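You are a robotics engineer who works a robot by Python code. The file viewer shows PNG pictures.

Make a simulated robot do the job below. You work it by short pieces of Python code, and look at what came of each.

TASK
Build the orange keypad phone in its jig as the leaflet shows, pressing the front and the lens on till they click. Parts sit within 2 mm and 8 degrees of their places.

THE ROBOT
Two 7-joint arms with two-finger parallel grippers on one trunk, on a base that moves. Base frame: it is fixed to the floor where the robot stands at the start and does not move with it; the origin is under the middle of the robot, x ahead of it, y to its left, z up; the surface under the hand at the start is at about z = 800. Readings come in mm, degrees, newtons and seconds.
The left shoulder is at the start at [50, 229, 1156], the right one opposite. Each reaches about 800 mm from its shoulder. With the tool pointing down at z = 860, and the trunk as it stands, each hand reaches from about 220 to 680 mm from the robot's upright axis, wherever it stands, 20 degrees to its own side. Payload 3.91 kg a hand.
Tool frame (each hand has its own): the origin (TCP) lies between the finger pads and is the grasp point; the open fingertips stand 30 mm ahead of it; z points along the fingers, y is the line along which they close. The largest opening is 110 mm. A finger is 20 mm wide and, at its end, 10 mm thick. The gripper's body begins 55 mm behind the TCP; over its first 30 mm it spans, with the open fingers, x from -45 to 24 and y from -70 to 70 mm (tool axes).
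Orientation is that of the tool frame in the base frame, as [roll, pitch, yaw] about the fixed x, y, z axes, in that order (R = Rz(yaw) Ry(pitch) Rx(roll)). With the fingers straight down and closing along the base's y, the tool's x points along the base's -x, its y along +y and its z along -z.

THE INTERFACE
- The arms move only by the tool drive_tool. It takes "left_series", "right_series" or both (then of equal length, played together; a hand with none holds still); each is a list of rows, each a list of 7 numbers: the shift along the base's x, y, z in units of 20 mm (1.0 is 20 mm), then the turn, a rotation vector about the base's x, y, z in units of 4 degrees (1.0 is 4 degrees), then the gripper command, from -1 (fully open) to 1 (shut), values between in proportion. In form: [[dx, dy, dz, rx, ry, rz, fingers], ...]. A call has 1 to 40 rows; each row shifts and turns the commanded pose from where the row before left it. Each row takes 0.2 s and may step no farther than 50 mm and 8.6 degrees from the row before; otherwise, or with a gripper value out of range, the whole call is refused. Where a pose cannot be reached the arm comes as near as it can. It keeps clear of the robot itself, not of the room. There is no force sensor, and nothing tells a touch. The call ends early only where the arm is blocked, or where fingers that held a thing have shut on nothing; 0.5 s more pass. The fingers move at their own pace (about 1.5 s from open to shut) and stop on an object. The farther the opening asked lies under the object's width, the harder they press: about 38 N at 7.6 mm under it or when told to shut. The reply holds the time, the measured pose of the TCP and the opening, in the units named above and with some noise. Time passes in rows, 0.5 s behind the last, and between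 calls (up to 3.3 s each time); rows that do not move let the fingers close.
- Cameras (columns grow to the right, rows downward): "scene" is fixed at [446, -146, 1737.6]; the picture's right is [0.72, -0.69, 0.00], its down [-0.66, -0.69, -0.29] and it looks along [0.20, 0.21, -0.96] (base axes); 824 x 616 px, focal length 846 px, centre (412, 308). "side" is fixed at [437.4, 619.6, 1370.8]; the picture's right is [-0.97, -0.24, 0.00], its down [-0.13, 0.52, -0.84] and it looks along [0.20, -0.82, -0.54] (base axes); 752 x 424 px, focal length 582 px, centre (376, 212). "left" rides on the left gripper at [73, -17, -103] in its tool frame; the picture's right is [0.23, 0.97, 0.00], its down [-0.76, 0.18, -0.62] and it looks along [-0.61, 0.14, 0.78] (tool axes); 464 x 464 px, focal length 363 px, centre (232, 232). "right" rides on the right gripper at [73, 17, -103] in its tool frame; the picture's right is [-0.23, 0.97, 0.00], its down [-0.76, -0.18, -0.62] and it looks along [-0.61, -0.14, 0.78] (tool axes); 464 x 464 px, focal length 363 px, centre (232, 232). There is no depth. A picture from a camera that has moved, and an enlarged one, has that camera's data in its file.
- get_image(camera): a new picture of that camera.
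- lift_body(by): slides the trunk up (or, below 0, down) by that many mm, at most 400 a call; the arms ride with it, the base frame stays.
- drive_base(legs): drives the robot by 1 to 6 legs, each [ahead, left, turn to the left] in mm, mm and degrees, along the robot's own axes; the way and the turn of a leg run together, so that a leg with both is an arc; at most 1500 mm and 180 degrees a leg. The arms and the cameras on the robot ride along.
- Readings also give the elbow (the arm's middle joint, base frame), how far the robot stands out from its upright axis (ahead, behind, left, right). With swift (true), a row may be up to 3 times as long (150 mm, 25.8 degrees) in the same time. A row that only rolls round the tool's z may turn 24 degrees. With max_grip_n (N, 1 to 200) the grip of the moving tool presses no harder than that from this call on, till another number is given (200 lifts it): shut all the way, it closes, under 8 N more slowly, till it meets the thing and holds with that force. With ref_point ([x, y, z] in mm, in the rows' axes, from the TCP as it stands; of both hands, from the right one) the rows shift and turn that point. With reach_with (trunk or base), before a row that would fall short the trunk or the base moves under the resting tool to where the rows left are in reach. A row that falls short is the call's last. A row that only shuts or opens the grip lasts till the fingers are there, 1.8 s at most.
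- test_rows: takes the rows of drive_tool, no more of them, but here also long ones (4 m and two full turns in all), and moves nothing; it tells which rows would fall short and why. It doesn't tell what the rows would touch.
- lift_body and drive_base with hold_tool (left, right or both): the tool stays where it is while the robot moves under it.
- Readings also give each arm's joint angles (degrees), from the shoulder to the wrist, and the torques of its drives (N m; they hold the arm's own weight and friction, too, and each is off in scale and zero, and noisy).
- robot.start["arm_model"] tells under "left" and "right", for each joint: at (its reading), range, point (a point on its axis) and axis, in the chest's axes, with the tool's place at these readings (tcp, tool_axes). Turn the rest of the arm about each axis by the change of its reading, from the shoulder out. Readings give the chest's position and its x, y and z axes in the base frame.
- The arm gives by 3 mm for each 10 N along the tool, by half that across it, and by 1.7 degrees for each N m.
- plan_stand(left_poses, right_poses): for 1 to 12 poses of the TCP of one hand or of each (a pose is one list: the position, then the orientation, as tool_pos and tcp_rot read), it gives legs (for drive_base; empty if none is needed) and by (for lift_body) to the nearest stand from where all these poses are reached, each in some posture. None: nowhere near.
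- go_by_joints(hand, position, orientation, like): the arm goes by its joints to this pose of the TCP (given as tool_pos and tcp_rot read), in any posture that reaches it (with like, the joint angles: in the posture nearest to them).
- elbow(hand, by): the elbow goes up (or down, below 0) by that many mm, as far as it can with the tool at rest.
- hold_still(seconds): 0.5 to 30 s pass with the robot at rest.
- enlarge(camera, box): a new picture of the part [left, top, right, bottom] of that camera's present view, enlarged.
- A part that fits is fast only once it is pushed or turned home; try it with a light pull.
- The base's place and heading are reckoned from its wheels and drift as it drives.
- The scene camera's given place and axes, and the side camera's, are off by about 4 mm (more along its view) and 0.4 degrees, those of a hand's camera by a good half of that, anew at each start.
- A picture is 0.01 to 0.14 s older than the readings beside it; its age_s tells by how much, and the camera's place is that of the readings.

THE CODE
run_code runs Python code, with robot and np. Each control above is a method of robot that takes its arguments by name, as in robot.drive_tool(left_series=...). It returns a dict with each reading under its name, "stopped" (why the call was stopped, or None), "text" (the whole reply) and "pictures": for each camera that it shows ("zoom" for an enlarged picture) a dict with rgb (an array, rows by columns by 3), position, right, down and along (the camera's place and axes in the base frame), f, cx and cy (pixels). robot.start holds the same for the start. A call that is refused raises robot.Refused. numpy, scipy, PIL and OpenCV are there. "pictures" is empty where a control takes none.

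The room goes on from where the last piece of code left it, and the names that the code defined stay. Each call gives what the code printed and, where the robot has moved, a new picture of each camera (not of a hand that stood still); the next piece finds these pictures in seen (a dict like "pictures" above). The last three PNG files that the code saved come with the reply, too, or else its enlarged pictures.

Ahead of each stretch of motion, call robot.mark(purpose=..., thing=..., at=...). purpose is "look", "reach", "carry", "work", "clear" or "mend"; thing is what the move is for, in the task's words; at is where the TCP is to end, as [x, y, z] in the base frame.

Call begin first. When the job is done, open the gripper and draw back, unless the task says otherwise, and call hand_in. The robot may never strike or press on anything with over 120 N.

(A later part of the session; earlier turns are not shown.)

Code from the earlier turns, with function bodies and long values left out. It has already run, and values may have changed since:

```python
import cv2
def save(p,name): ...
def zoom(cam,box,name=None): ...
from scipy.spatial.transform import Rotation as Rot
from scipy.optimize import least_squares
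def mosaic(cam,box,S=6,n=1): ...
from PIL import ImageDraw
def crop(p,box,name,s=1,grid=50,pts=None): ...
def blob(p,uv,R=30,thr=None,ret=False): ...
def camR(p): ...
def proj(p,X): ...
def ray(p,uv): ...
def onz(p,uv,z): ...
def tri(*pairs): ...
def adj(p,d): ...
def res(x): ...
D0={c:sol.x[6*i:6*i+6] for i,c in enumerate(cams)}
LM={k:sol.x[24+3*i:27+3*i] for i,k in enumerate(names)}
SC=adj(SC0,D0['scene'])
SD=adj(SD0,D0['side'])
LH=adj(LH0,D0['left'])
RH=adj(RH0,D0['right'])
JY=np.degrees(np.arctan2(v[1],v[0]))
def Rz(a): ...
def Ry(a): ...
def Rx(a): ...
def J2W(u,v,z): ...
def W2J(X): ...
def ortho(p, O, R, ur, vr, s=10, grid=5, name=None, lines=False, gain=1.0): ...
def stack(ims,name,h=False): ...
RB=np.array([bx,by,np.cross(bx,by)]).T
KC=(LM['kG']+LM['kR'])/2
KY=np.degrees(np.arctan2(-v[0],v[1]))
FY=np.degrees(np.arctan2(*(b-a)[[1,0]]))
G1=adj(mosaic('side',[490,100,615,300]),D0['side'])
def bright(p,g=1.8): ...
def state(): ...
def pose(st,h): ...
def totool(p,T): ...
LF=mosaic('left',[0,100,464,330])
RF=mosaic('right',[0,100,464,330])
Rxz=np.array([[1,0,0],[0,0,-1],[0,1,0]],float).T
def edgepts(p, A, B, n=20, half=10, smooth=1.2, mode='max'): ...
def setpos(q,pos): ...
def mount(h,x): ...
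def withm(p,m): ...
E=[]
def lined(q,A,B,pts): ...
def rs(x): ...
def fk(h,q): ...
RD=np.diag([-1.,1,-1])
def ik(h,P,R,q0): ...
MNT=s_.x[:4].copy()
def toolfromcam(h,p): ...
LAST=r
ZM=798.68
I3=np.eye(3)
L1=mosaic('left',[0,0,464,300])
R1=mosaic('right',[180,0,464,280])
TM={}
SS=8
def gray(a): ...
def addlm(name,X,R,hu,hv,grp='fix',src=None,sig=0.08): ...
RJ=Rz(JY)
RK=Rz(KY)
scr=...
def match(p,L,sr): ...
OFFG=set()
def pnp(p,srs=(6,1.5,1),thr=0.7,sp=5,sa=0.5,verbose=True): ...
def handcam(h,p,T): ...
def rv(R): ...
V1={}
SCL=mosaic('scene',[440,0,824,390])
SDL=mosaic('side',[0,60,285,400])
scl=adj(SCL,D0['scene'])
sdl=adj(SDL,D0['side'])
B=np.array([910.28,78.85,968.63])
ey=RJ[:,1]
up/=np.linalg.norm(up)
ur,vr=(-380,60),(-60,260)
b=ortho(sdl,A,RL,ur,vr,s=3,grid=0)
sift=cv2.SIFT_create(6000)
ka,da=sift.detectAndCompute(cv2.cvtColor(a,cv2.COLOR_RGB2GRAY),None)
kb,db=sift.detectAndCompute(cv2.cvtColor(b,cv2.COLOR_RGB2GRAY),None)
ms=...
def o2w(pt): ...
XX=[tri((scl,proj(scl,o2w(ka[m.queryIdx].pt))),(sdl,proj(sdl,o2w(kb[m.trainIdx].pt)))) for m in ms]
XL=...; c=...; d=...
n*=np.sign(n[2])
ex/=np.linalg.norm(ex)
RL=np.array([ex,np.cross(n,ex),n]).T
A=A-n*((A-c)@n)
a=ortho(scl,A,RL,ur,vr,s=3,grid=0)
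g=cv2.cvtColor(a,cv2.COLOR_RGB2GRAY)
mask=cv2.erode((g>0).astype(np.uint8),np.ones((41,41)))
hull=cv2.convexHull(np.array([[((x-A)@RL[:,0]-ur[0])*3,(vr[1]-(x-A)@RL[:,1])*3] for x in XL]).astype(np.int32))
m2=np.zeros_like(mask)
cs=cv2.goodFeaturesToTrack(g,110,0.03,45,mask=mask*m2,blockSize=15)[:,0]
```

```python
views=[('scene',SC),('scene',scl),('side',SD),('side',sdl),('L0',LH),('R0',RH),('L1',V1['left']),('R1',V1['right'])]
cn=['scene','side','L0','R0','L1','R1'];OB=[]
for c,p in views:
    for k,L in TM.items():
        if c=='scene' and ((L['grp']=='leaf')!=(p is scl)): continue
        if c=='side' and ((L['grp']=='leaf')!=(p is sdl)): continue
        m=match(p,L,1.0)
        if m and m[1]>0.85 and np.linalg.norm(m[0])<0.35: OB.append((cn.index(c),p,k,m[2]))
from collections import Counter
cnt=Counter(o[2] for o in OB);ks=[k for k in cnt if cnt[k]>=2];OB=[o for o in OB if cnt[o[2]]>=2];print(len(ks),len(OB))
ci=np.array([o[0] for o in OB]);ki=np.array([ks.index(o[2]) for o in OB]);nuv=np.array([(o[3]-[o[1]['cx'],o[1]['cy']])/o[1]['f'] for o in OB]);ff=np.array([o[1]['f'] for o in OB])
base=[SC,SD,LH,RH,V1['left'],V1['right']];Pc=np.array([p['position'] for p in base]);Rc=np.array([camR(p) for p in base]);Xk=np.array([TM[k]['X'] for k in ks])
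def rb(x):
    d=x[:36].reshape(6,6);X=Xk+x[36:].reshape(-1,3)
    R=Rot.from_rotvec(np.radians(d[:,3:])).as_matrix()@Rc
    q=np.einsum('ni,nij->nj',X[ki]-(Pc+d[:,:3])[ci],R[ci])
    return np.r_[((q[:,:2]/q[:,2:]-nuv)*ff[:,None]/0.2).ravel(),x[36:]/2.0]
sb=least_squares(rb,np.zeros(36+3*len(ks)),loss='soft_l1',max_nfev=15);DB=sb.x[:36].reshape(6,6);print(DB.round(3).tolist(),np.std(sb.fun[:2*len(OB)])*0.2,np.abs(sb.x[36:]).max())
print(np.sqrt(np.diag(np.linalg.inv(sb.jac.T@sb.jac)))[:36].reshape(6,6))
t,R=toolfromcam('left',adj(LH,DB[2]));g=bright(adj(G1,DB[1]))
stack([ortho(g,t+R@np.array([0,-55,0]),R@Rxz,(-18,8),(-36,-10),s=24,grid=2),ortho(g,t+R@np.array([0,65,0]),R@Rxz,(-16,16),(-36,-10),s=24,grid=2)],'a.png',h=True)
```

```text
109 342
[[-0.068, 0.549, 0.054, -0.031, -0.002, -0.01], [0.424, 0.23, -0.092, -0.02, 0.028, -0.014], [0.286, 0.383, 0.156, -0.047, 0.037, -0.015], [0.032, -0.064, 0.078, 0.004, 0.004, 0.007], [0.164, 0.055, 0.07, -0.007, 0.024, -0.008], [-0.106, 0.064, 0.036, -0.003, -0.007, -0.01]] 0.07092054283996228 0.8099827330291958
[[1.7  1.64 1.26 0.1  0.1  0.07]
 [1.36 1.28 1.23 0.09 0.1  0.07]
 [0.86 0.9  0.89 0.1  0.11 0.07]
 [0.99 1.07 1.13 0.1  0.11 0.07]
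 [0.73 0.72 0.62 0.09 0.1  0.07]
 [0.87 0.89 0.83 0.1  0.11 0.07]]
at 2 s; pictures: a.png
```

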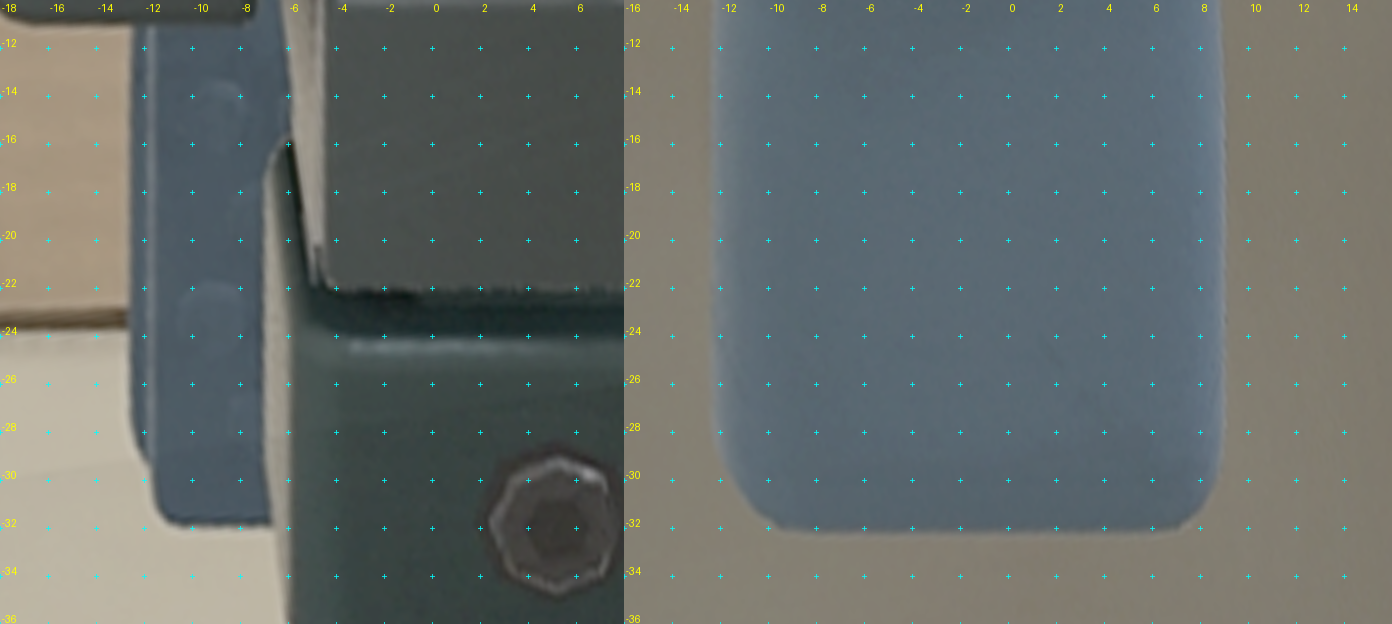

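```python
NOM={h:mount(h,[74.95,13.1,-103,38.5]) for h in ('left','right')}
LHb=adj(LH,DB[2]);g1=adj(G1,DB[1])
eS1=edgepts(g1,proj(g1,t+R@[-10.5,-55,31.9]),proj(g1,t+R@[-7.5,-55,31.9]),n=4,half=5)
eS2=np.array([proj(g1,t+R@[-11.85,-55,z]) for z in (14,20,26,30)])
print([((tri((g1,u),(g1,u+1e-3))[0]*0).sum()) for u in eS1][:0])
EB={}
for h,p in (('left',LF),('right',RF)):
    A_,B_=((650,985),(2200,1243)) if h=='left' else ((2784-650,985),(2784-2200,1243))
    EB[h]=edgepts(p,A_,B_,n=20,half=15)
E2=[]
for h,p,nm,s,pts in E:
    E2.append((h,p,nm,s,edgepts(p,pts[2],pts[-2],n=12,half=6)))
def fitm(x,ret=False):
    w,y=x[12:14];r=[];M={h:adj(NOM[h],x[6*i:6*i+6]) for i,h in enumerate(('left','right'))}
    if ret: return M
    for h,p,nm,s,pts in E2:
        q=withm(p,M[h])
        A,B={'far+':((-w,y*s,27),(-w,y*s,-20)),'tip+':((-8,y*s,30),(8,y*s,30)),'tip-':((-8,-y*s,30),(8,-y*s,30))}[nm]
        r+=list(lined(q,A,B,pts)/1.0)
    for h,p in (('left',LF),('right',RF)):
        r+=list(lined(withm(p,M[h]),(x[14],-40,x[15]),(x[14],40,x[15]),EB[h])/1.0)
    Rr=camR(LHb)@camR(M['left']).T;tt=LHb['position']-Rr@M['left']['position'];q=totool(g1,(tt,Rr))
    r+=list(lined(q,(-8,-y,30),(8,-y,30),eS1)/1.5)+list(lined(q,(-w,-y,0),(-w,-y,30),eS2)/2.5)
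    for h,v,st_ in (('left',LH,robot.start),('right',RH,robot.start),('left',V1['left'],LAST),('right',V1['right'],LAST)):
        r+=list(rv(camR(v)@camR(M[h]).T@pose(st_,h)[1].T)/0.08)
    return np.r_[r,x[:3]/2,x[6:9]/2,x[3:6]/.25,x[9:12]/.25,(w-10)/.3,(y-55.7)/1,(x[14]-24)/2,(x[15]+55)/5]
sm=least_squares(fitm,np.r_[np.zeros(12),10,55.8,24,-60],loss='soft_l1');print(sm.x,np.median(np.abs(sm.fun)));print(sm.fun[-36:])
print(np.sqrt(np.diag(np.linalg.inv(sm.jac.T@sm.jac))))
MM=fitm(sm.x,True);print({h:MM[h]['position'] for h in MM});PY=sm.x[13]
stack([stack([ortho(bright(withm(p,MM[h])),np.array([0,y,0.]),Rxz,(-14,14),(-34,-8),s=24,grid=2) for y in (-PY,PY)],None,h=True) for h,p in (('left',LF),('right',RF))],'a.png')
```

```text
[]
[  1.23  -0.25  -2.53   0.09   0.08   0.04   2.38   0.29  -3.44  -0.    -0.09  -0.02  10.06  56.05  23.84 -56.91] 0.17219805730321788
[-0.33 -0.33 -0.33 -0.33  1.28  1.27  1.26  1.26 -0.48 -0.27  0.51 -0.33  0.56  1.7  -0.59 -0.91  1.14 -0.08 -0.48  0.06  0.62 -0.12 -1.26  1.19  0.14 -1.72
  0.36  0.33  0.16 -0.02 -0.36 -0.08  0.18  0.35 -0.08 -0.38]
[0.34 0.19 0.21 0.05 0.05 0.05 0.35 0.17 0.22 0.04 0.05 0.05 0.3  0.09 1.9  1.85]
{'left': array([  74.23,  -17.23, -105.53]), 'right': array([  75.38,   17.28, -106.44])}
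at 2 s; pictures: a.png
```

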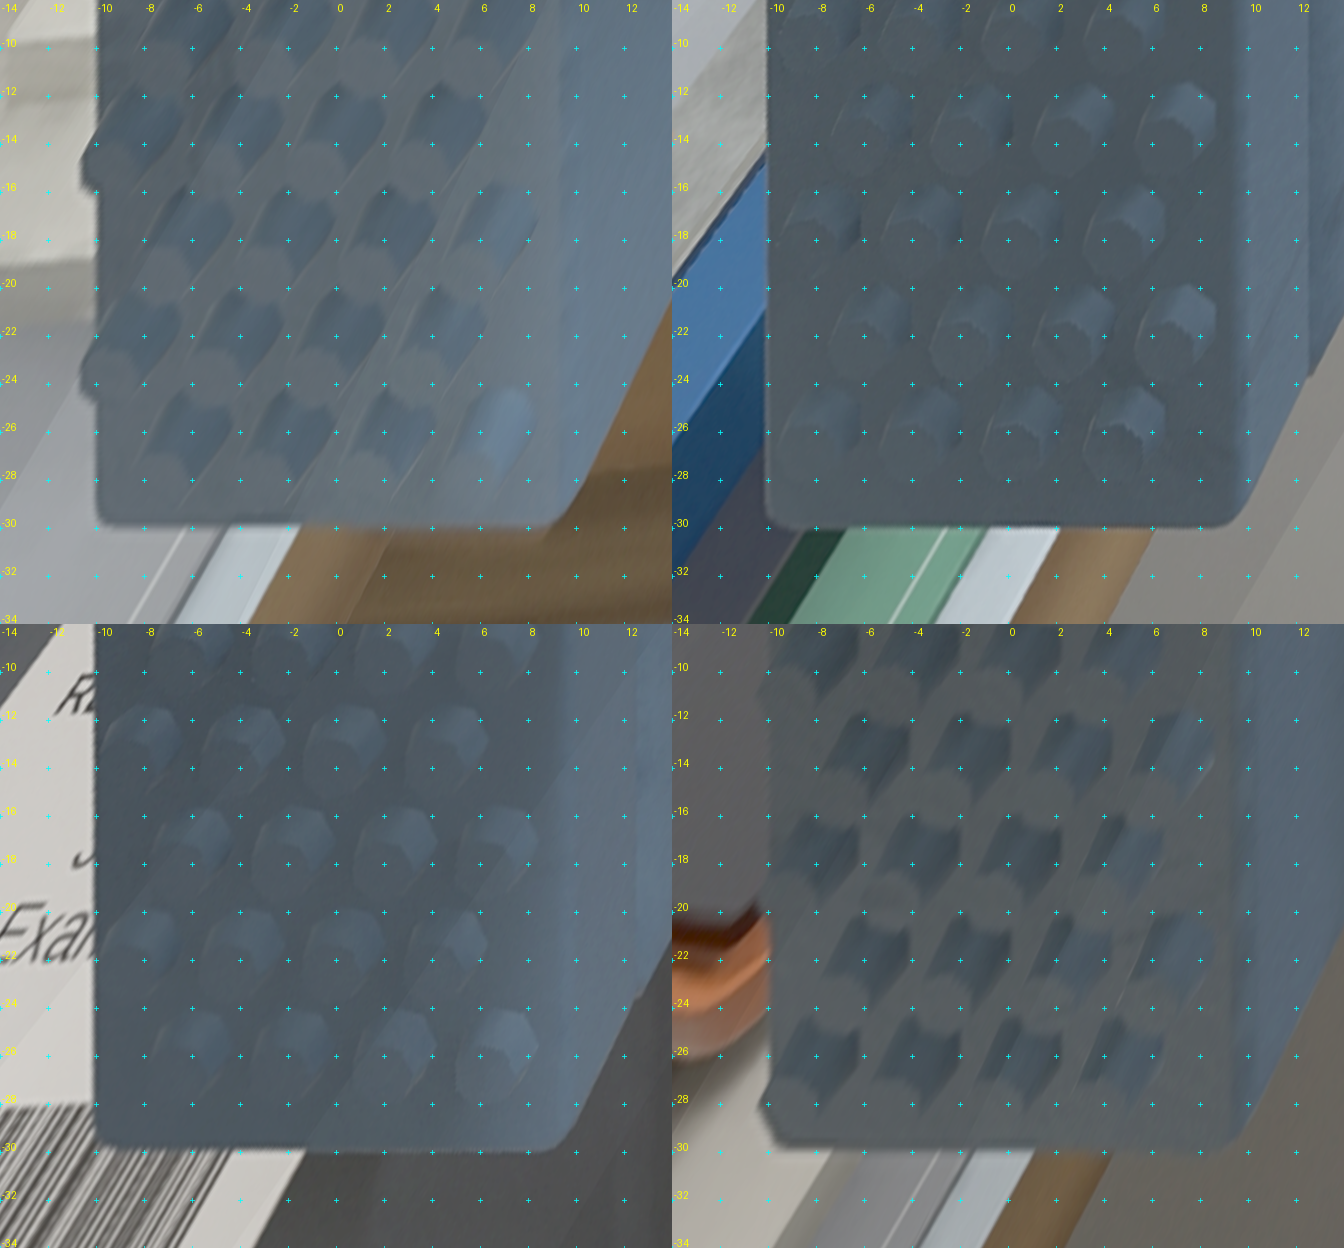

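```python
def handcam(h,p,T):
    t,R=T;m=MM[h];q=dict(p);q['position']=t+R@m['position'];q['right'],q['down'],q['along']=(R@camR(m)).T;return q
def toolfromcam(h,p):
    m=MM[h];R=camR(p)@camR(m).T;return p['position']-R@m['position'],R
CUR={h:toolfromcam(h,V1[h]) for h in V1}
OFF={h:CUR[h][0]-pose(LAST,h)[0] for h in V1};print(OFF)
GR={'left':-1.0,'right':-1.0}
def gw(w): return float(np.clip(1-2*w/110.,-1,1))
def plan(h,wps,R=None,w=None,vmax=170,acc=350,rr=(0.1,0.85),fil=25,wat=0.0,start=None):
    t0,R0=CUR[h] if start is None else start
    P=[np.array(t0,float)]+[np.array(p,float) for p in wps];pts=[P[0]]
    for i in range(1,len(P)-1):
        a,b,c=P[i-1:i+2];la,lc=np.linalg.norm(a-b),np.linalg.norm(c-b)
        A=b+(a-b)/la*min(fil,la*0.5);C=b+(c-b)/lc*min(fil,lc*0.5)
        pts+=[(1-s)**2*A+2*s*(1-s)*b+s*s*C for s in np.linspace(0,1,20)]
    pts=np.array(pts+[P[-1]]);S=np.r_[0,np.cumsum(np.linalg.norm(np.diff(pts,axis=0),axis=1))];L=max(S[-1],1e-6)
    R=R0 if R is None else R;w_=rv(R@R0.T);ang=np.linalg.norm(w_)
    T=max(1.5*L/vmax,np.sqrt(6*L/acc));n=max(2,int(np.ceil(T/0.2)))
    while True:
        u=np.linspace(0,1,n+1);s=3*u**2-2*u**3
        Q=np.stack([np.interp(s*L,S,pts[:,k]) for k in range(3)],1)
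        fr=np.clip((s-rr[0])/(rr[1]-rr[0]),0,1)
        if np.diff(fr).max()*ang<8.0: break
        n+=1
    g=GR[h] if w is None else gw(w)
    rows=[list(map(float,np.r_[(Q[i+1]-Q[i])/20,w_*(fr[i+1]-fr[i])/4,g if s[i+1]>=wat else GR[h]])) for i in range(n)]
    return rows,(P[-1],R),g
def run(h,rows,end,g,**kw):
    global LAST
    r=robot.drive_tool(**{h+'_series':rows},**kw);LAST=r;CUR[h]=end;GR[h]=g
    T=pose(r,h)
    print(len(rows),'rows; t',r['t'],'stopped',r['stopped'],'read-aim',T[0]+OFF[h]-end[0],rv(T[1]@end[1].T),'width',r[h+'_width'],'chest',r['chest position'])
    if r['stopped']: CUR[h]=(T[0]+OFF[h],T[1]);print(r['text']);raise RuntimeError('stopped')
    return r
def go(h,wps,R=None,w=None,grip=None,**kw):
    rows,end,g=plan(h,wps,R,w,**kw)
    return run(h,rows,end,g,**({} if grip is None else dict(max_grip_n=grip)))
def fingers(h,w,grip=None,n=1):
    return run(h,[[0,0,0,0,0,0,gw(w)]]*n,CUR[h],gw(w),**({} if grip is None else dict(max_grip_n=grip)))
def look(h,srs=(2.5,1),name='a.png',**kw):
    p=mosaic(h,[0,0,464,320]);T=pose(LAST,h)
    q=pnp(handcam(h,p,(T[0]+OFF[h],T[1])),srs=srs,sp=1.0,sa=0.12,**kw)
    t,R=toolfromcam(h,q);print('tool',t,rv(R@(RJ@RD).T),'true-aim',t-CUR[h][0],rv(R@CUR[h][1].T),'true-read',t-T[0],rv(R@T[1].T))
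    CUR[h]=(t,R);q['T']=(t,R)
    if name: crop(bright(q,1.3),[0,0,2784,1920],name,s=0.5,grid=200)
    return q
def tcp(tip,R): return np.asarray(tip)-R@[0,0,30.]
def tipof(T): return T[0]+T[1]@[0,0,30.]
Z=np.array([0,0,1.])
RG=RJ@RD
tipG=LM['cam']+RJ@[-4,0,-1.8]
hov=tcp(tipG,RG)+8*Z
rows,end,g=plan('left',[hov+50*Z,hov],RG,w=20)
print(robot.test_rows(left_series=rows)['text'])
robot.mark(purpose='reach',thing='camera module',at=list(tcp(tipG,RG)-OFF['left']))
run('left',rows,end,g)
q=look('left')
```

```text
{'left': array([ 3.09, -0.71, -2.47]), 'right': array([ 3.8 , -2.18, -2.17])}
every row is in reach
11 rows; t 4.6 stopped None read-aim [ 0.36 -0.67 -0.68] [ 0.1   0.   -0.28] width 20.7 chest [192.0, 1.5, 1156.4]
pnp [ 0.46  0.63 -1.26 -0.08  0.03  0.14] sBL:0.03 grill:0.02 cam:0.01 spk:0.01 d01:0.04 d02:0.06 d11:0.15 d12:0.01 d22:0.01 d32:0.01 scr0:0.05 scr3:0.02 scr4:0.02 scr5:0.04 scr7:0.19 scr8:0.05
tool [604.84  50.75 843.5 ] [ 0.02  0.04 -0.15] true-aim [ 0.72 -0.   -2.02] [ 0.02  0.04 -0.15] true-read [ 3.44 -0.05 -3.8 ] [-0.08  0.03  0.14]
at 5 s; pictures: scene, left, side, a.png
```

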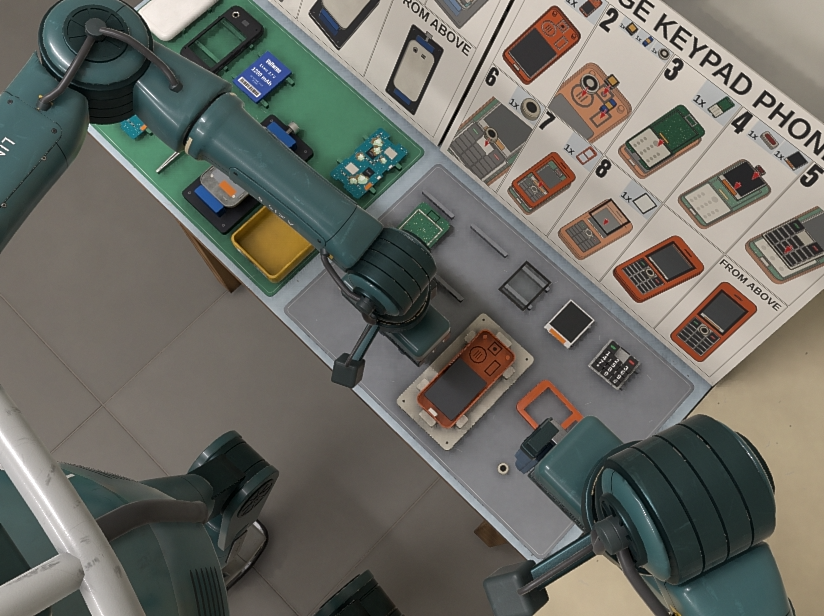

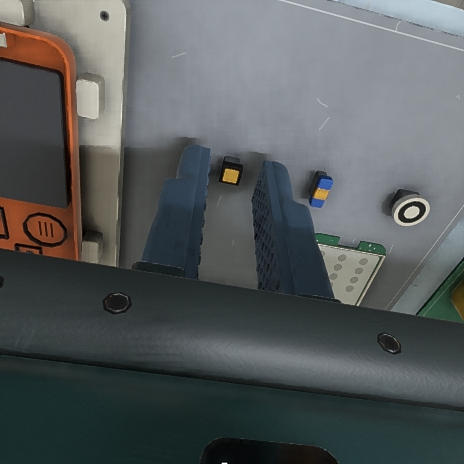

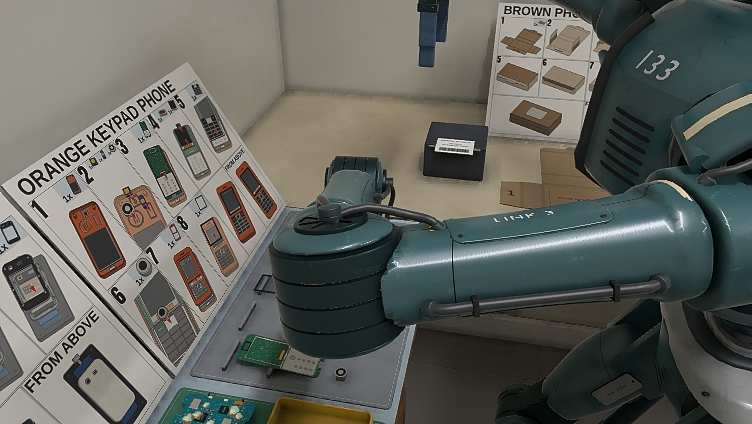

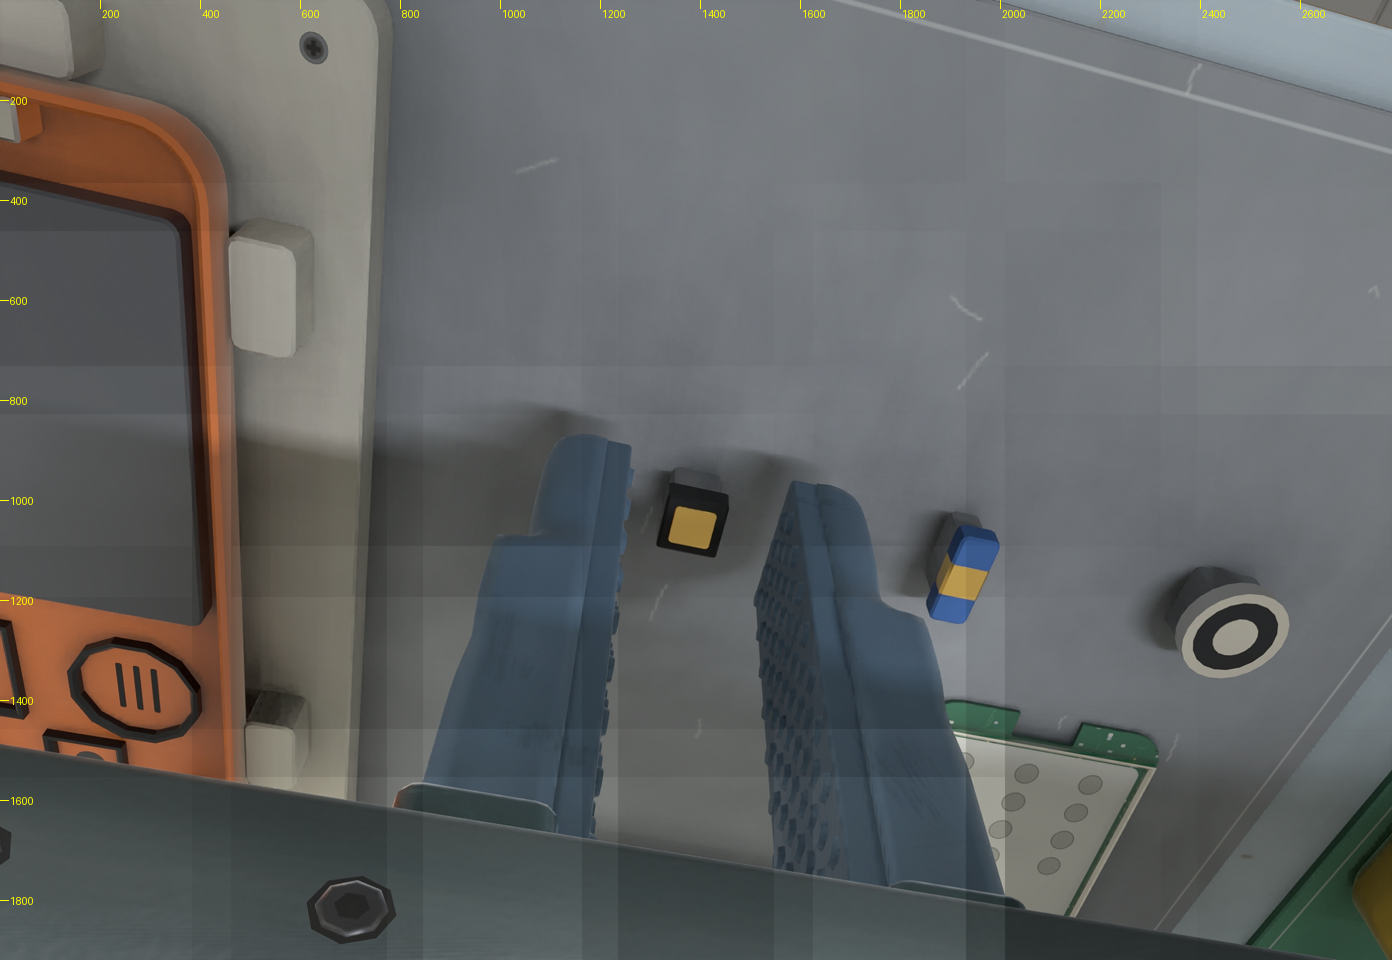

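```python
def overlay(q,polys,box,name,s=2,g=1.5):
    im=crop(bright(q,g),box,None,s=s,grid=100);d=ImageDraw.Draw(im)
    for P,col in polys:
        uv=(proj(q,np.array(P,float))-box[:2])*s;d.line([tuple(u) for u in uv],fill=col,width=1)
    if name: im.save(name)
    return im
def fingerpolys(T,w):
    out=[]
    for s in(-1,1):
        y=s*(w/2+1.0);out.append(([T[0]+T[1]@np.array(v,float) for v in[(10,y,15),(10,y,30),(-10,y,30),(-10,y,15)]],(255,0,0)))
        out.append(([T[0]+T[1]@np.array(v,float) for v in[(10,s*w/2,30),(10,s*(w/2+10),30),(10,s*(w/2+10),15)]],(0,255,0)))
    return out
OFF['left']=CUR['left'][0]-pose(LAST,'left')[0]
go('left',[tcp(tipG,RG)],RG)
q=look('left',name=None);print('tip-target',tipof(q['T'])-tipG)
overlay(q,fingerpolys(q['T'],LAST['left_width']),[1000,800,1800,1300],'a.png')
```

```text
2 rows; t 5.4 stopped None read-aim [0.62 0.3  0.48] [ 0.1   0.   -0.28] width 20.7 chest [192.0, 1.6, 1156.4]
pnp [-0.66 -0.95  0.3  -0.06  0.03  0.13] sBL:0.03 grill:0.02 cam:0.03 spk:0.01 d01:0.02 d02:0.03 d11:0.03 d12:0.00 d22:0.01 d32:0.01 scr0:0.06 scr1:0.03 scr3:0.03 scr4:0.02 scr7:0.16 scr8:0.04
tool [603.98  50.16 838.23] [ 0.04  0.03 -0.15] true-aim [-0.15 -0.59  0.72] [ 0.04  0.03 -0.15] true-read [ 2.68 -0.94 -3.57] [-0.06  0.03  0.13]
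tip-target [-0.16 -0.57  0.72]
at 5 s; pictures: scene, left, side, a.png
```

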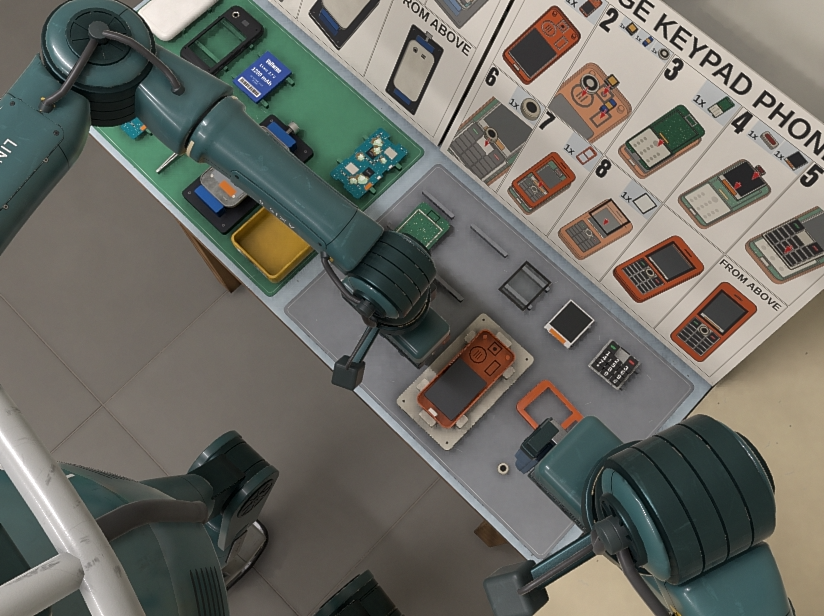

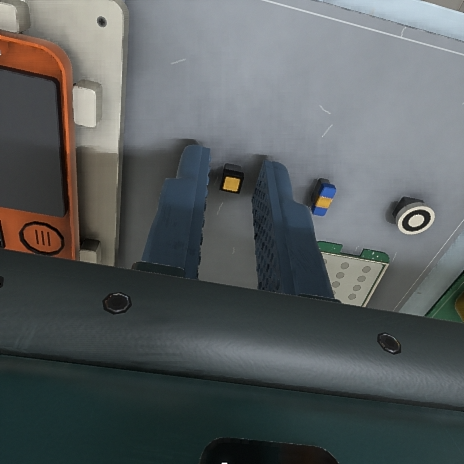

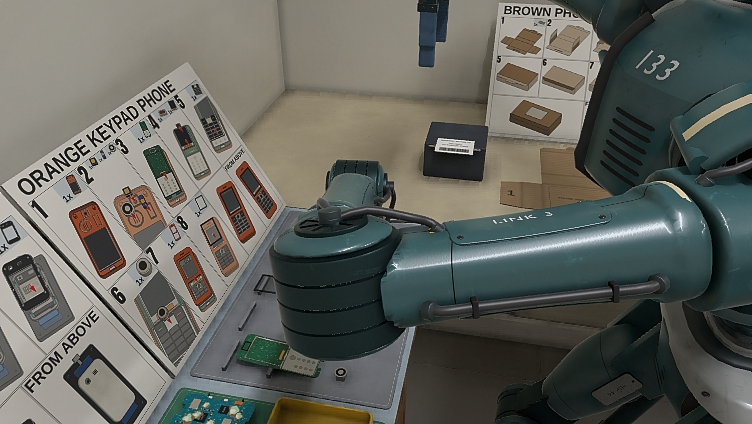

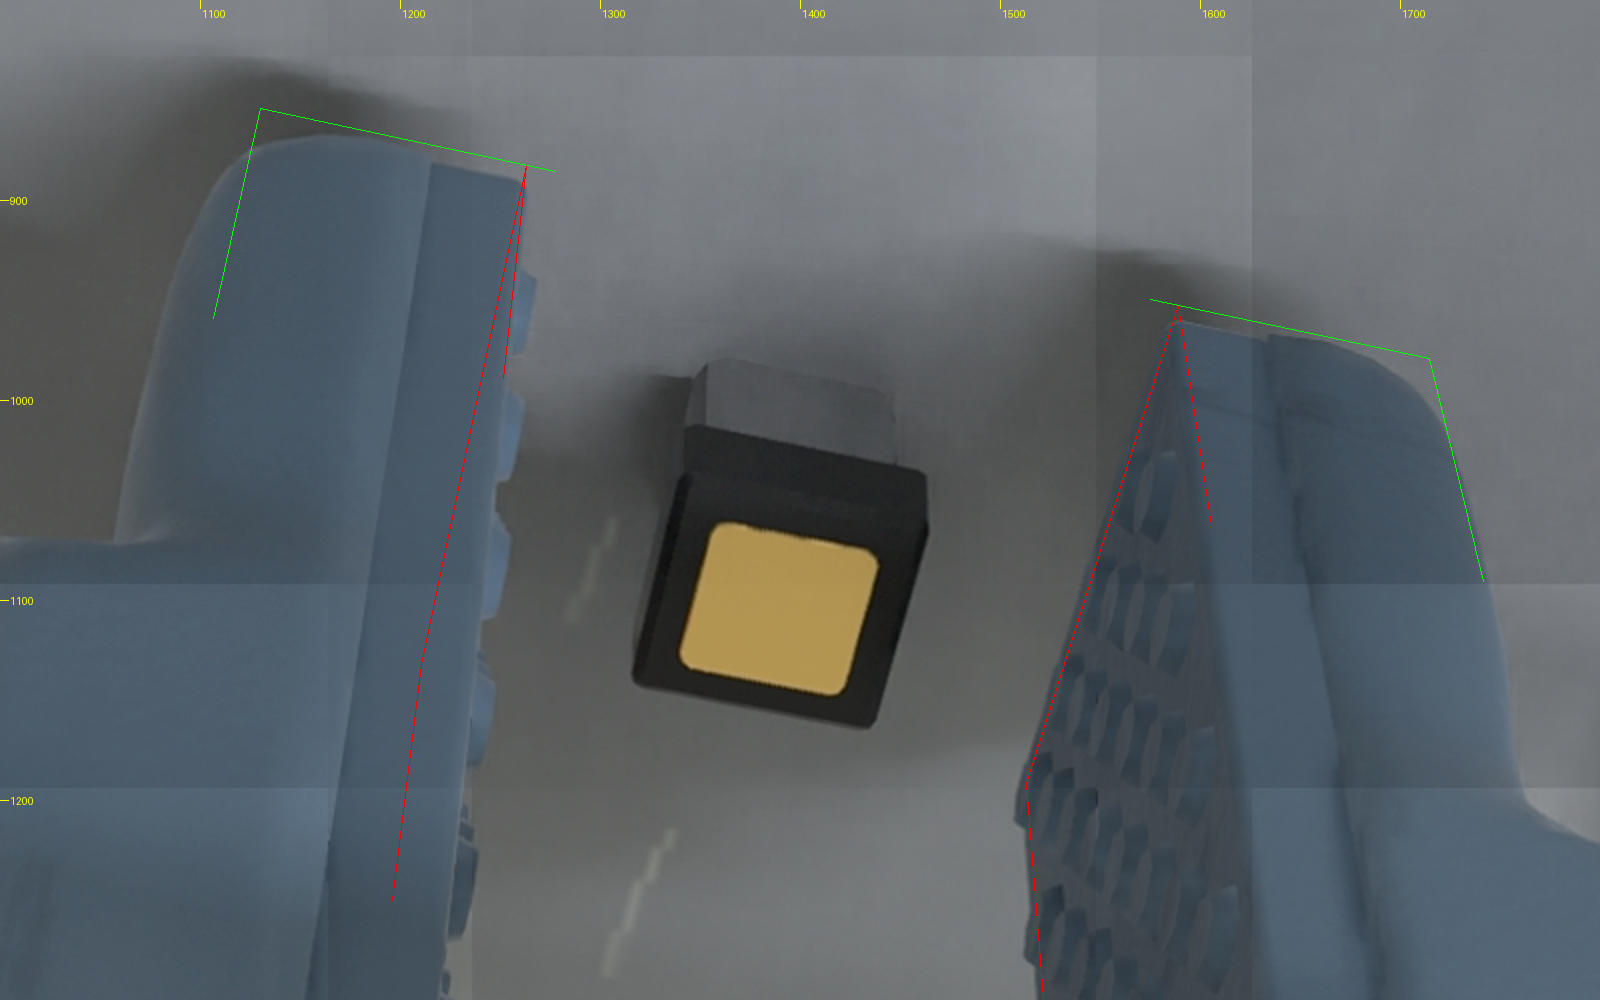

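```python
tipG=LM['cam']+RJ@[-4,0,-2.0]
rows,end,g=plan('left',[tcp(tipG,RG)],RG)
run('left',rows+[[0,0,0,0,0,0,1.0]],end,1.0,max_grip_n=6)
OFFG.add('cam')
q=look('left',name=None);print('tip-target',tipof(q['T'])-tipG)
print(match(q,TM['cam'],2))
overlay(q,fingerpolys(q['T'],LAST['left_width']),[1000,800,1800,1300],'a.png')
```

```text
3 rows; t 6.8 stopped None read-aim [-0.68 -0.   -1.62] [0.1  0.   0.32] width 8.5 chest [192.0, 1.5, 1156.4]
pnp [ 0.53 -0.56  1.26 -0.06  0.04  0.08] sBL:0.03 grill:0.01 spk:0.02 d00:0.06 d01:0.02 d02:0.03 d10:0.01 d11:0.02 d12:0.00 d21:0.08 d22:0.02 d31:0.04 d32:0.01 scr3:0.04 scr4:0.04 scr5:0.04 scr8:0.05
tool [603.86  50.18 836.89] [0.04 0.04 0.4 ] true-aim [-0.26 -0.57 -0.43] [0.04 0.04 0.4 ] true-read [ 3.86 -0.62 -2.61] [-0.06  0.04  0.08]
tip-target [-0.28 -0.55 -0.43]
(array([ 0.51, -0.49,  0.  ]), np.float32(0.82190067), array([1379.43, 1120.37]))
at 7 s; pictures: scene, left, side, a.png
```

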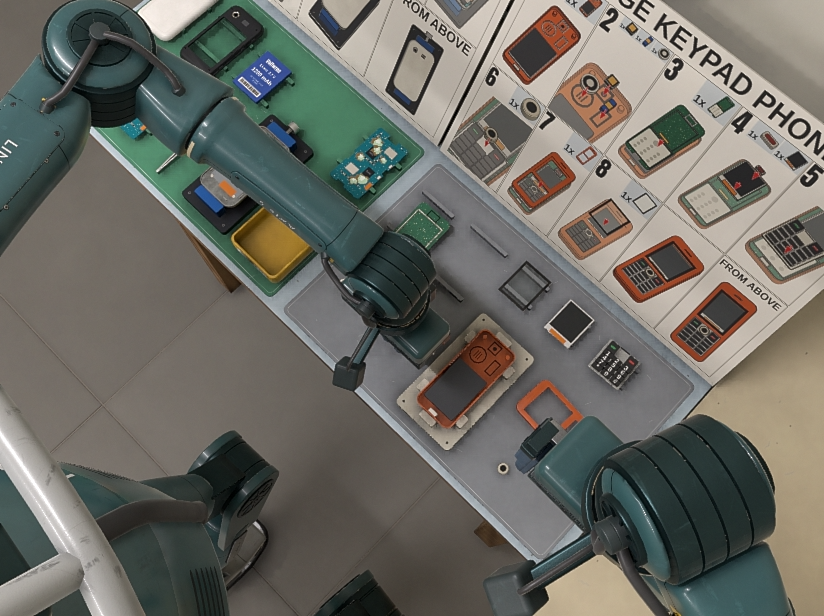

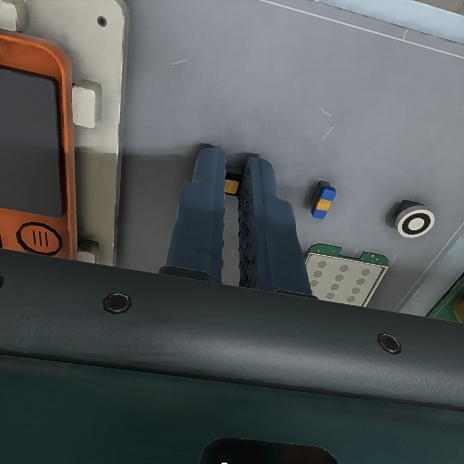

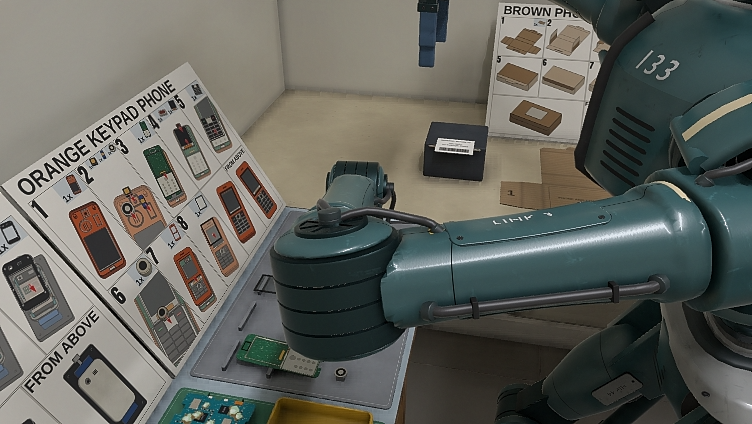

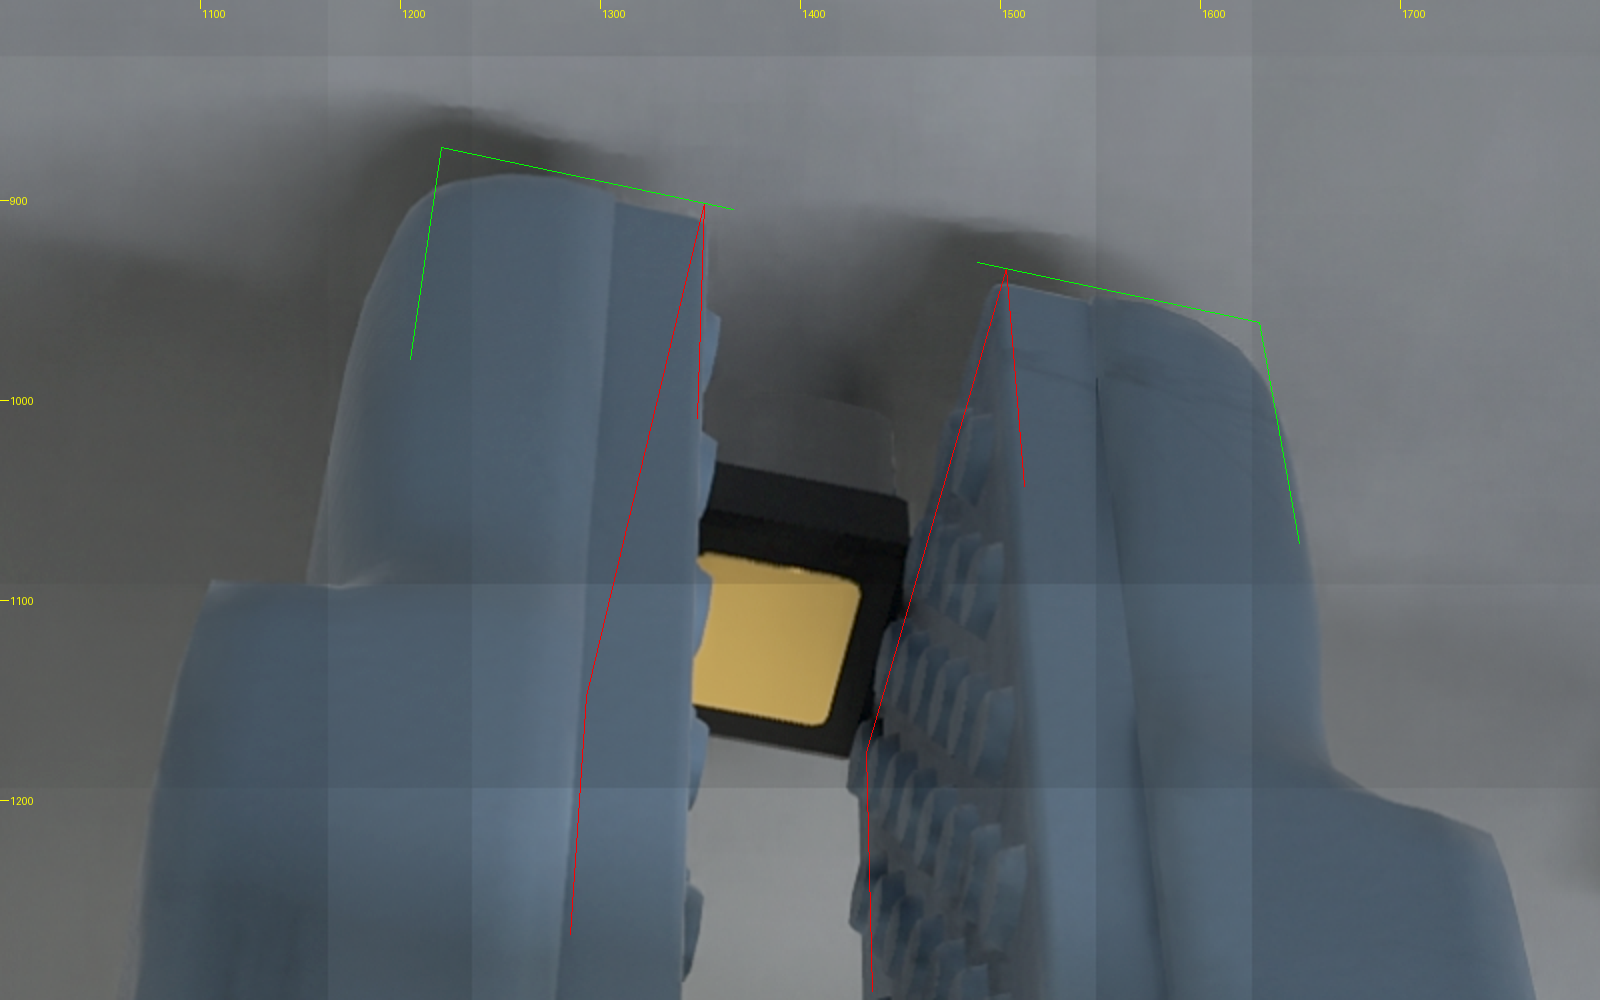

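```python
qg=q
def part_in_tool(T,X): return (np.asarray(X)-T[0])@T[1]
pit=part_in_tool(q['T'],LM['cam']+RJ@[0.5,-0.5,0]);print(pit)
ZF=813.6
tgt=J2W(47.15,0,817.7+2.4)
fin=tgt-RG@pit
robot.mark(purpose='carry',thing='camera module',at=list(fin-OFF['left']))
OFF['left']=np.array([3.3,-0.55,-3.3])
c=CUR['left'][0]
go('left',[np.r_[c[:2],868],np.r_[fin[:2],868],fin+3.5*Z],RG,vmax=120,fil=12)
OFFG|={'hole'}
q=look('left');print('tool-fin',(q['T'][0]-fin)@RJ)
def rect(O,R,hu,hv): return [np.asarray(O)+R@np.array([a*hu,b*hv,0]) for a,b in[(1,1),(1,-1),(-1,-1),(-1,1),(1,1)]]
T=q['T'];X=T[0]+T[1]@pit
overlay(q,[(rect(X,T[1],3.1,3.1),(0,255,255)),(rect(X-3.6*Z,T[1],4.5,4.5),(255,0,255)),(rect(J2W(47.15,0,815.1),RJ,6.1,6.1),(0,255,0))],[1150,850,1650,1300],'b.png',s=2.5)
```

```text
[-4.8   0.01 27.57]
10 rows; t 9.3 stopped None read-aim [0.8  0.54 1.03] [-0.19 -0.21 -0.18] width 8.6 chest [192.0, 1.5, 1156.4]
pnp [ 0.27  0.33 -0.54 -0.03 -0.    0.09] sTR:0.00 grill:0.02 b4:0.02 k3:0.06 dispBL:0.05 dispBR:0.07 scr0:0.05 scr1:0.06 scr23:0.01
tool [670.74 -34.35 851.65] [-0.22 -0.21 -0.09] true-aim [1.03 0.93 0.48] [-0.22 -0.21 -0.09] true-read [ 3.54 -0.15 -3.85] [-0.03 -0.    0.09]
tool-fin [1.07 0.89 3.98]
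at 9 s; pictures: scene, left, side, a.png, b.png
```

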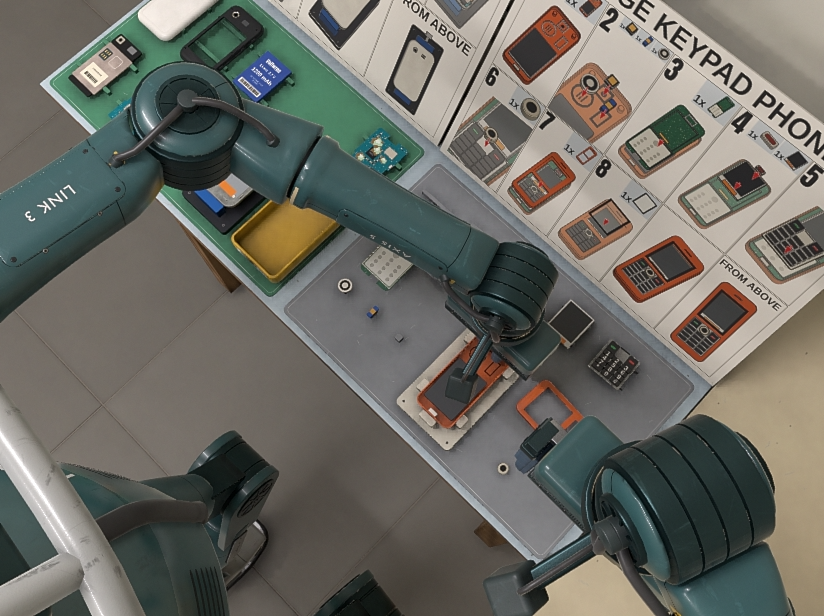

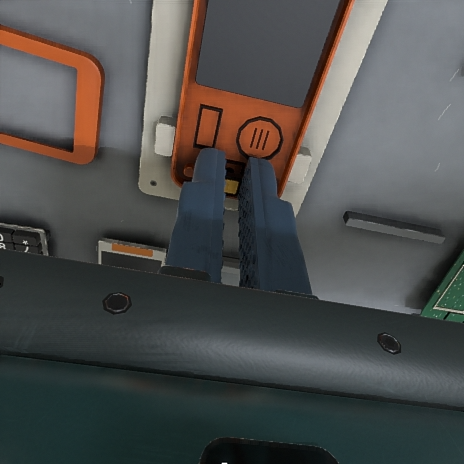

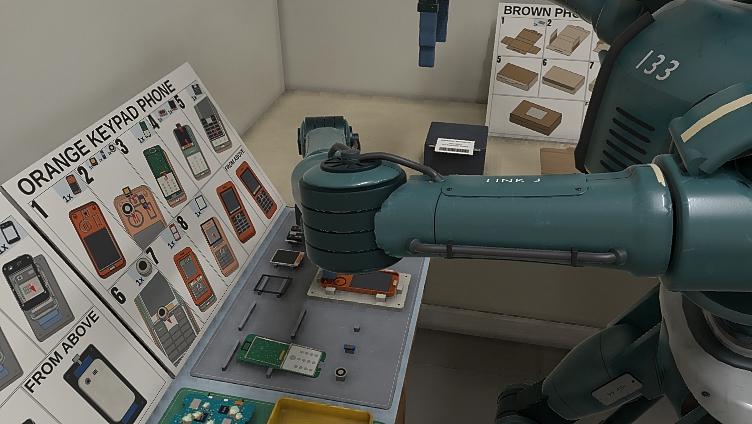

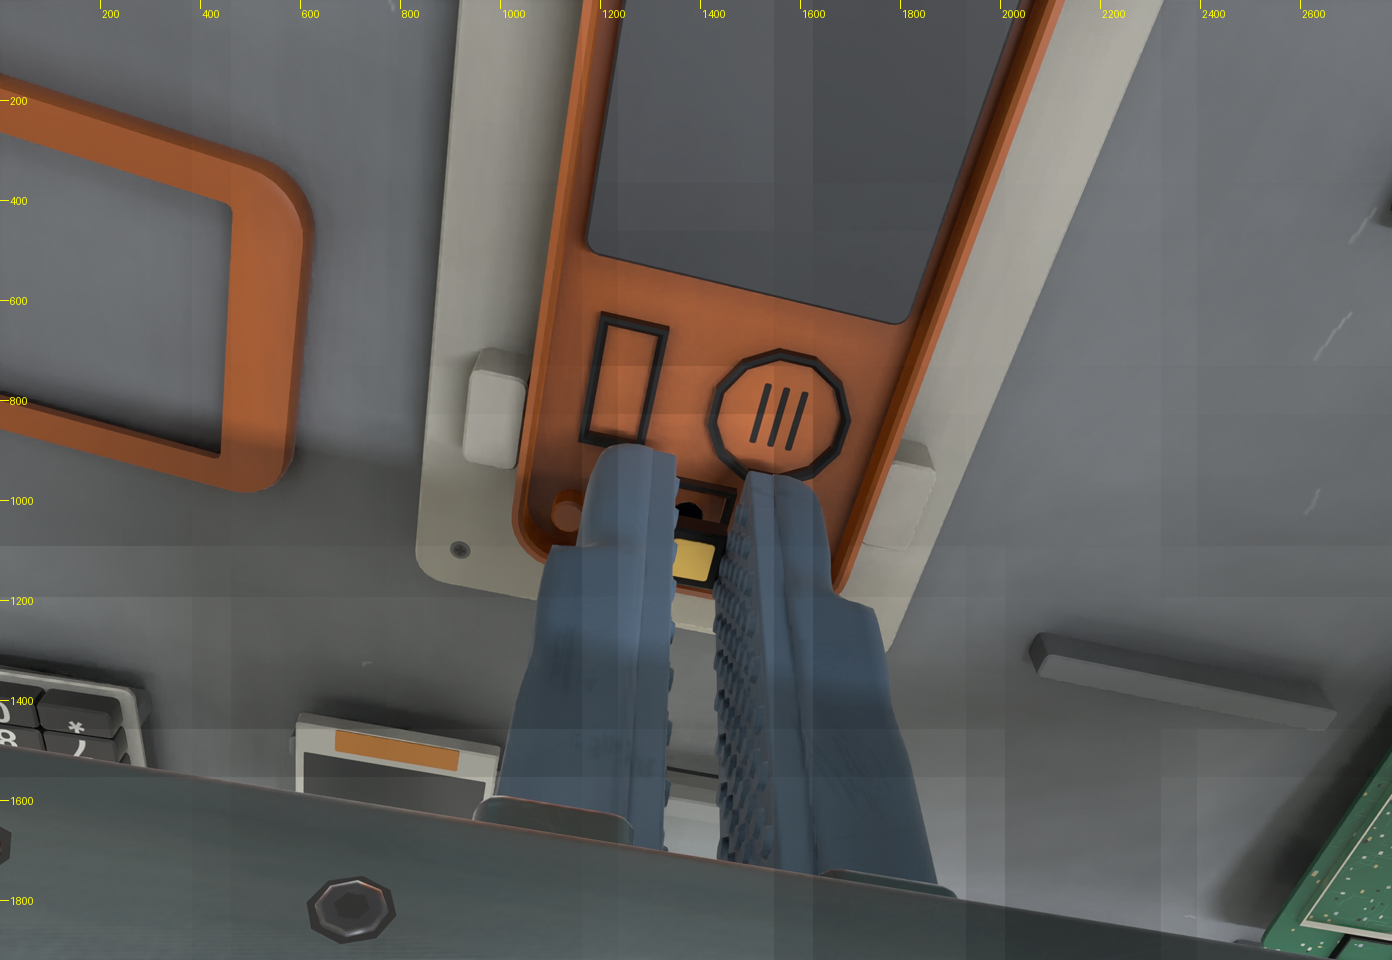

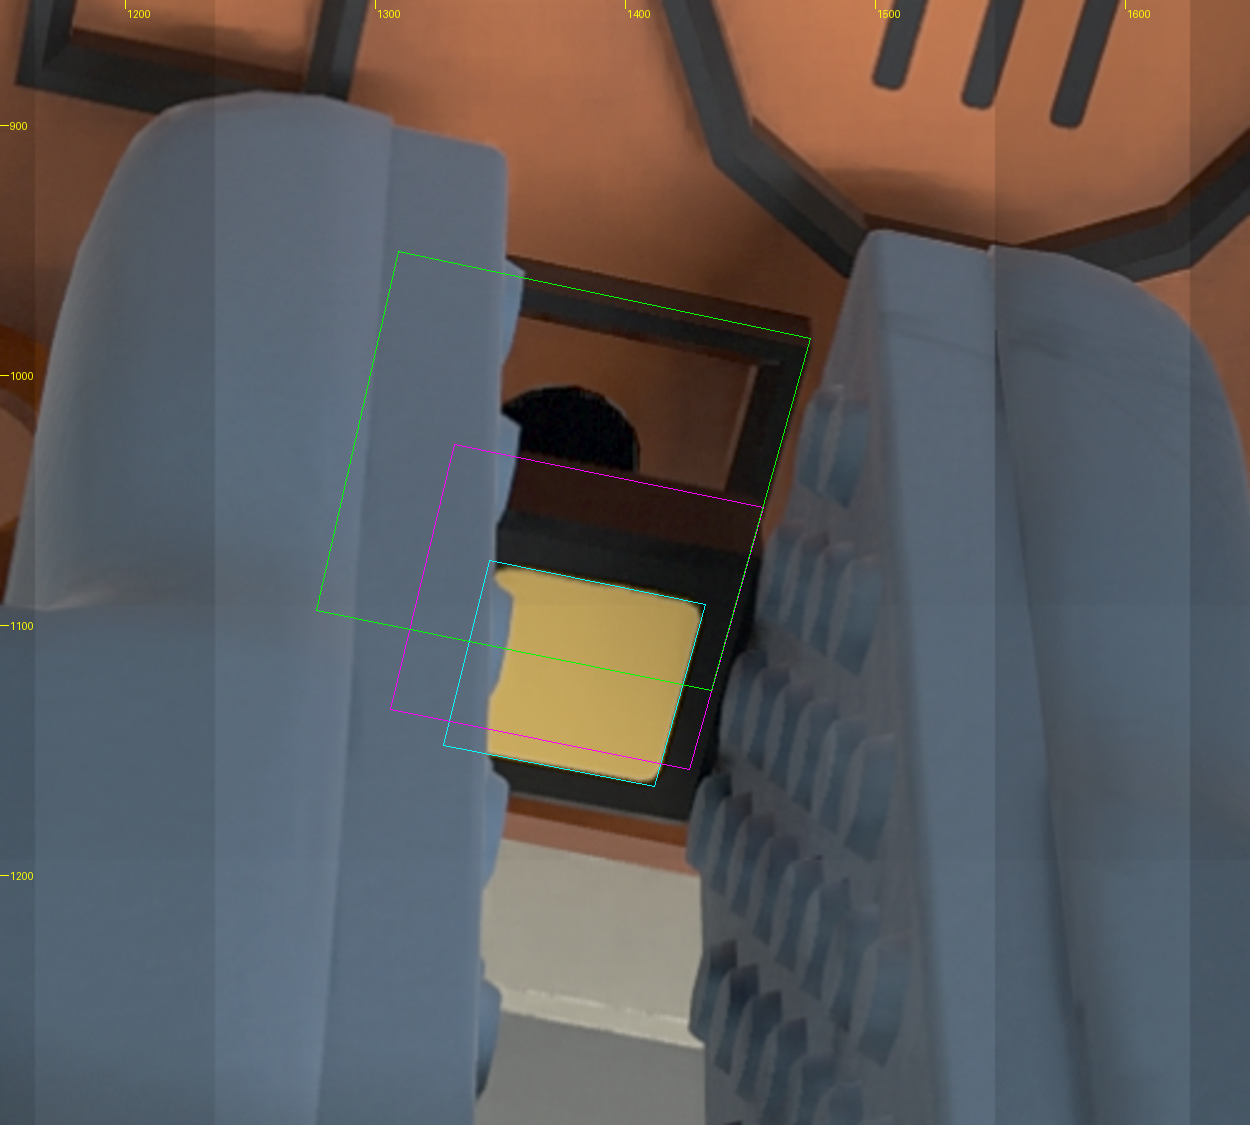

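```python
LOG=[]
pit=np.array([-4.65,0,27.35])
tgt=J2W(47.15,0,817.8+2.65)
def step(h,pit,tgt,R,gain=1.0,rot=True,**kw):
    t,R0=CUR[h];R=R if rot else R0
    aim=tgt-R@pit;aim=t+(aim-t)*gain
    go(h,[aim],R,**kw)
    q=look(h,name=None);T=q['T']
    LOG.append((h,aim-t,T[0]-t,rv(R@R0.T),rv(T[1]@R0.T)))
    print('asked',aim-t,'got',T[0]-t);print('PART ERR (J)',(T[0]+T[1]@pit-tgt)@RJ,'tip z',tipof(T)[2].round(2))
    return q
q=step('left',pit,tgt,RG,rot=False)
```

```text
2 rows; t 9.9 stopped None read-aim [ 0.15 -0.19  0.62] [ 0.03  0.   -0.09] width 8.6 chest [192.0, 1.5, 1156.4]
pnp [ 0.15  0.03 -0.01 -0.03 -0.    0.09] sTR:0.03 grill:0.01 b4:0.02 dispBR:0.03 scr0:0.01 scr1:0.09 scr23:0.02
tool [670.03 -35.25 848.38] [-0.22 -0.21 -0.09] true-aim [ 0.27 -0.09  0.6 ] [ 0. -0.  0.] true-read [ 3.43 -0.45 -3.32] [-0.03 -0.    0.09]
asked [-0.98 -0.81 -3.87] got [-0.71 -0.89 -3.27]
PART ERR (J) [ 0.27 -0.09  0.6 ] tip z 818.38
at 10 s; pictures: scene, left, side, 453_zoom.png, 454_zoom.png, 455_zoom.png
```

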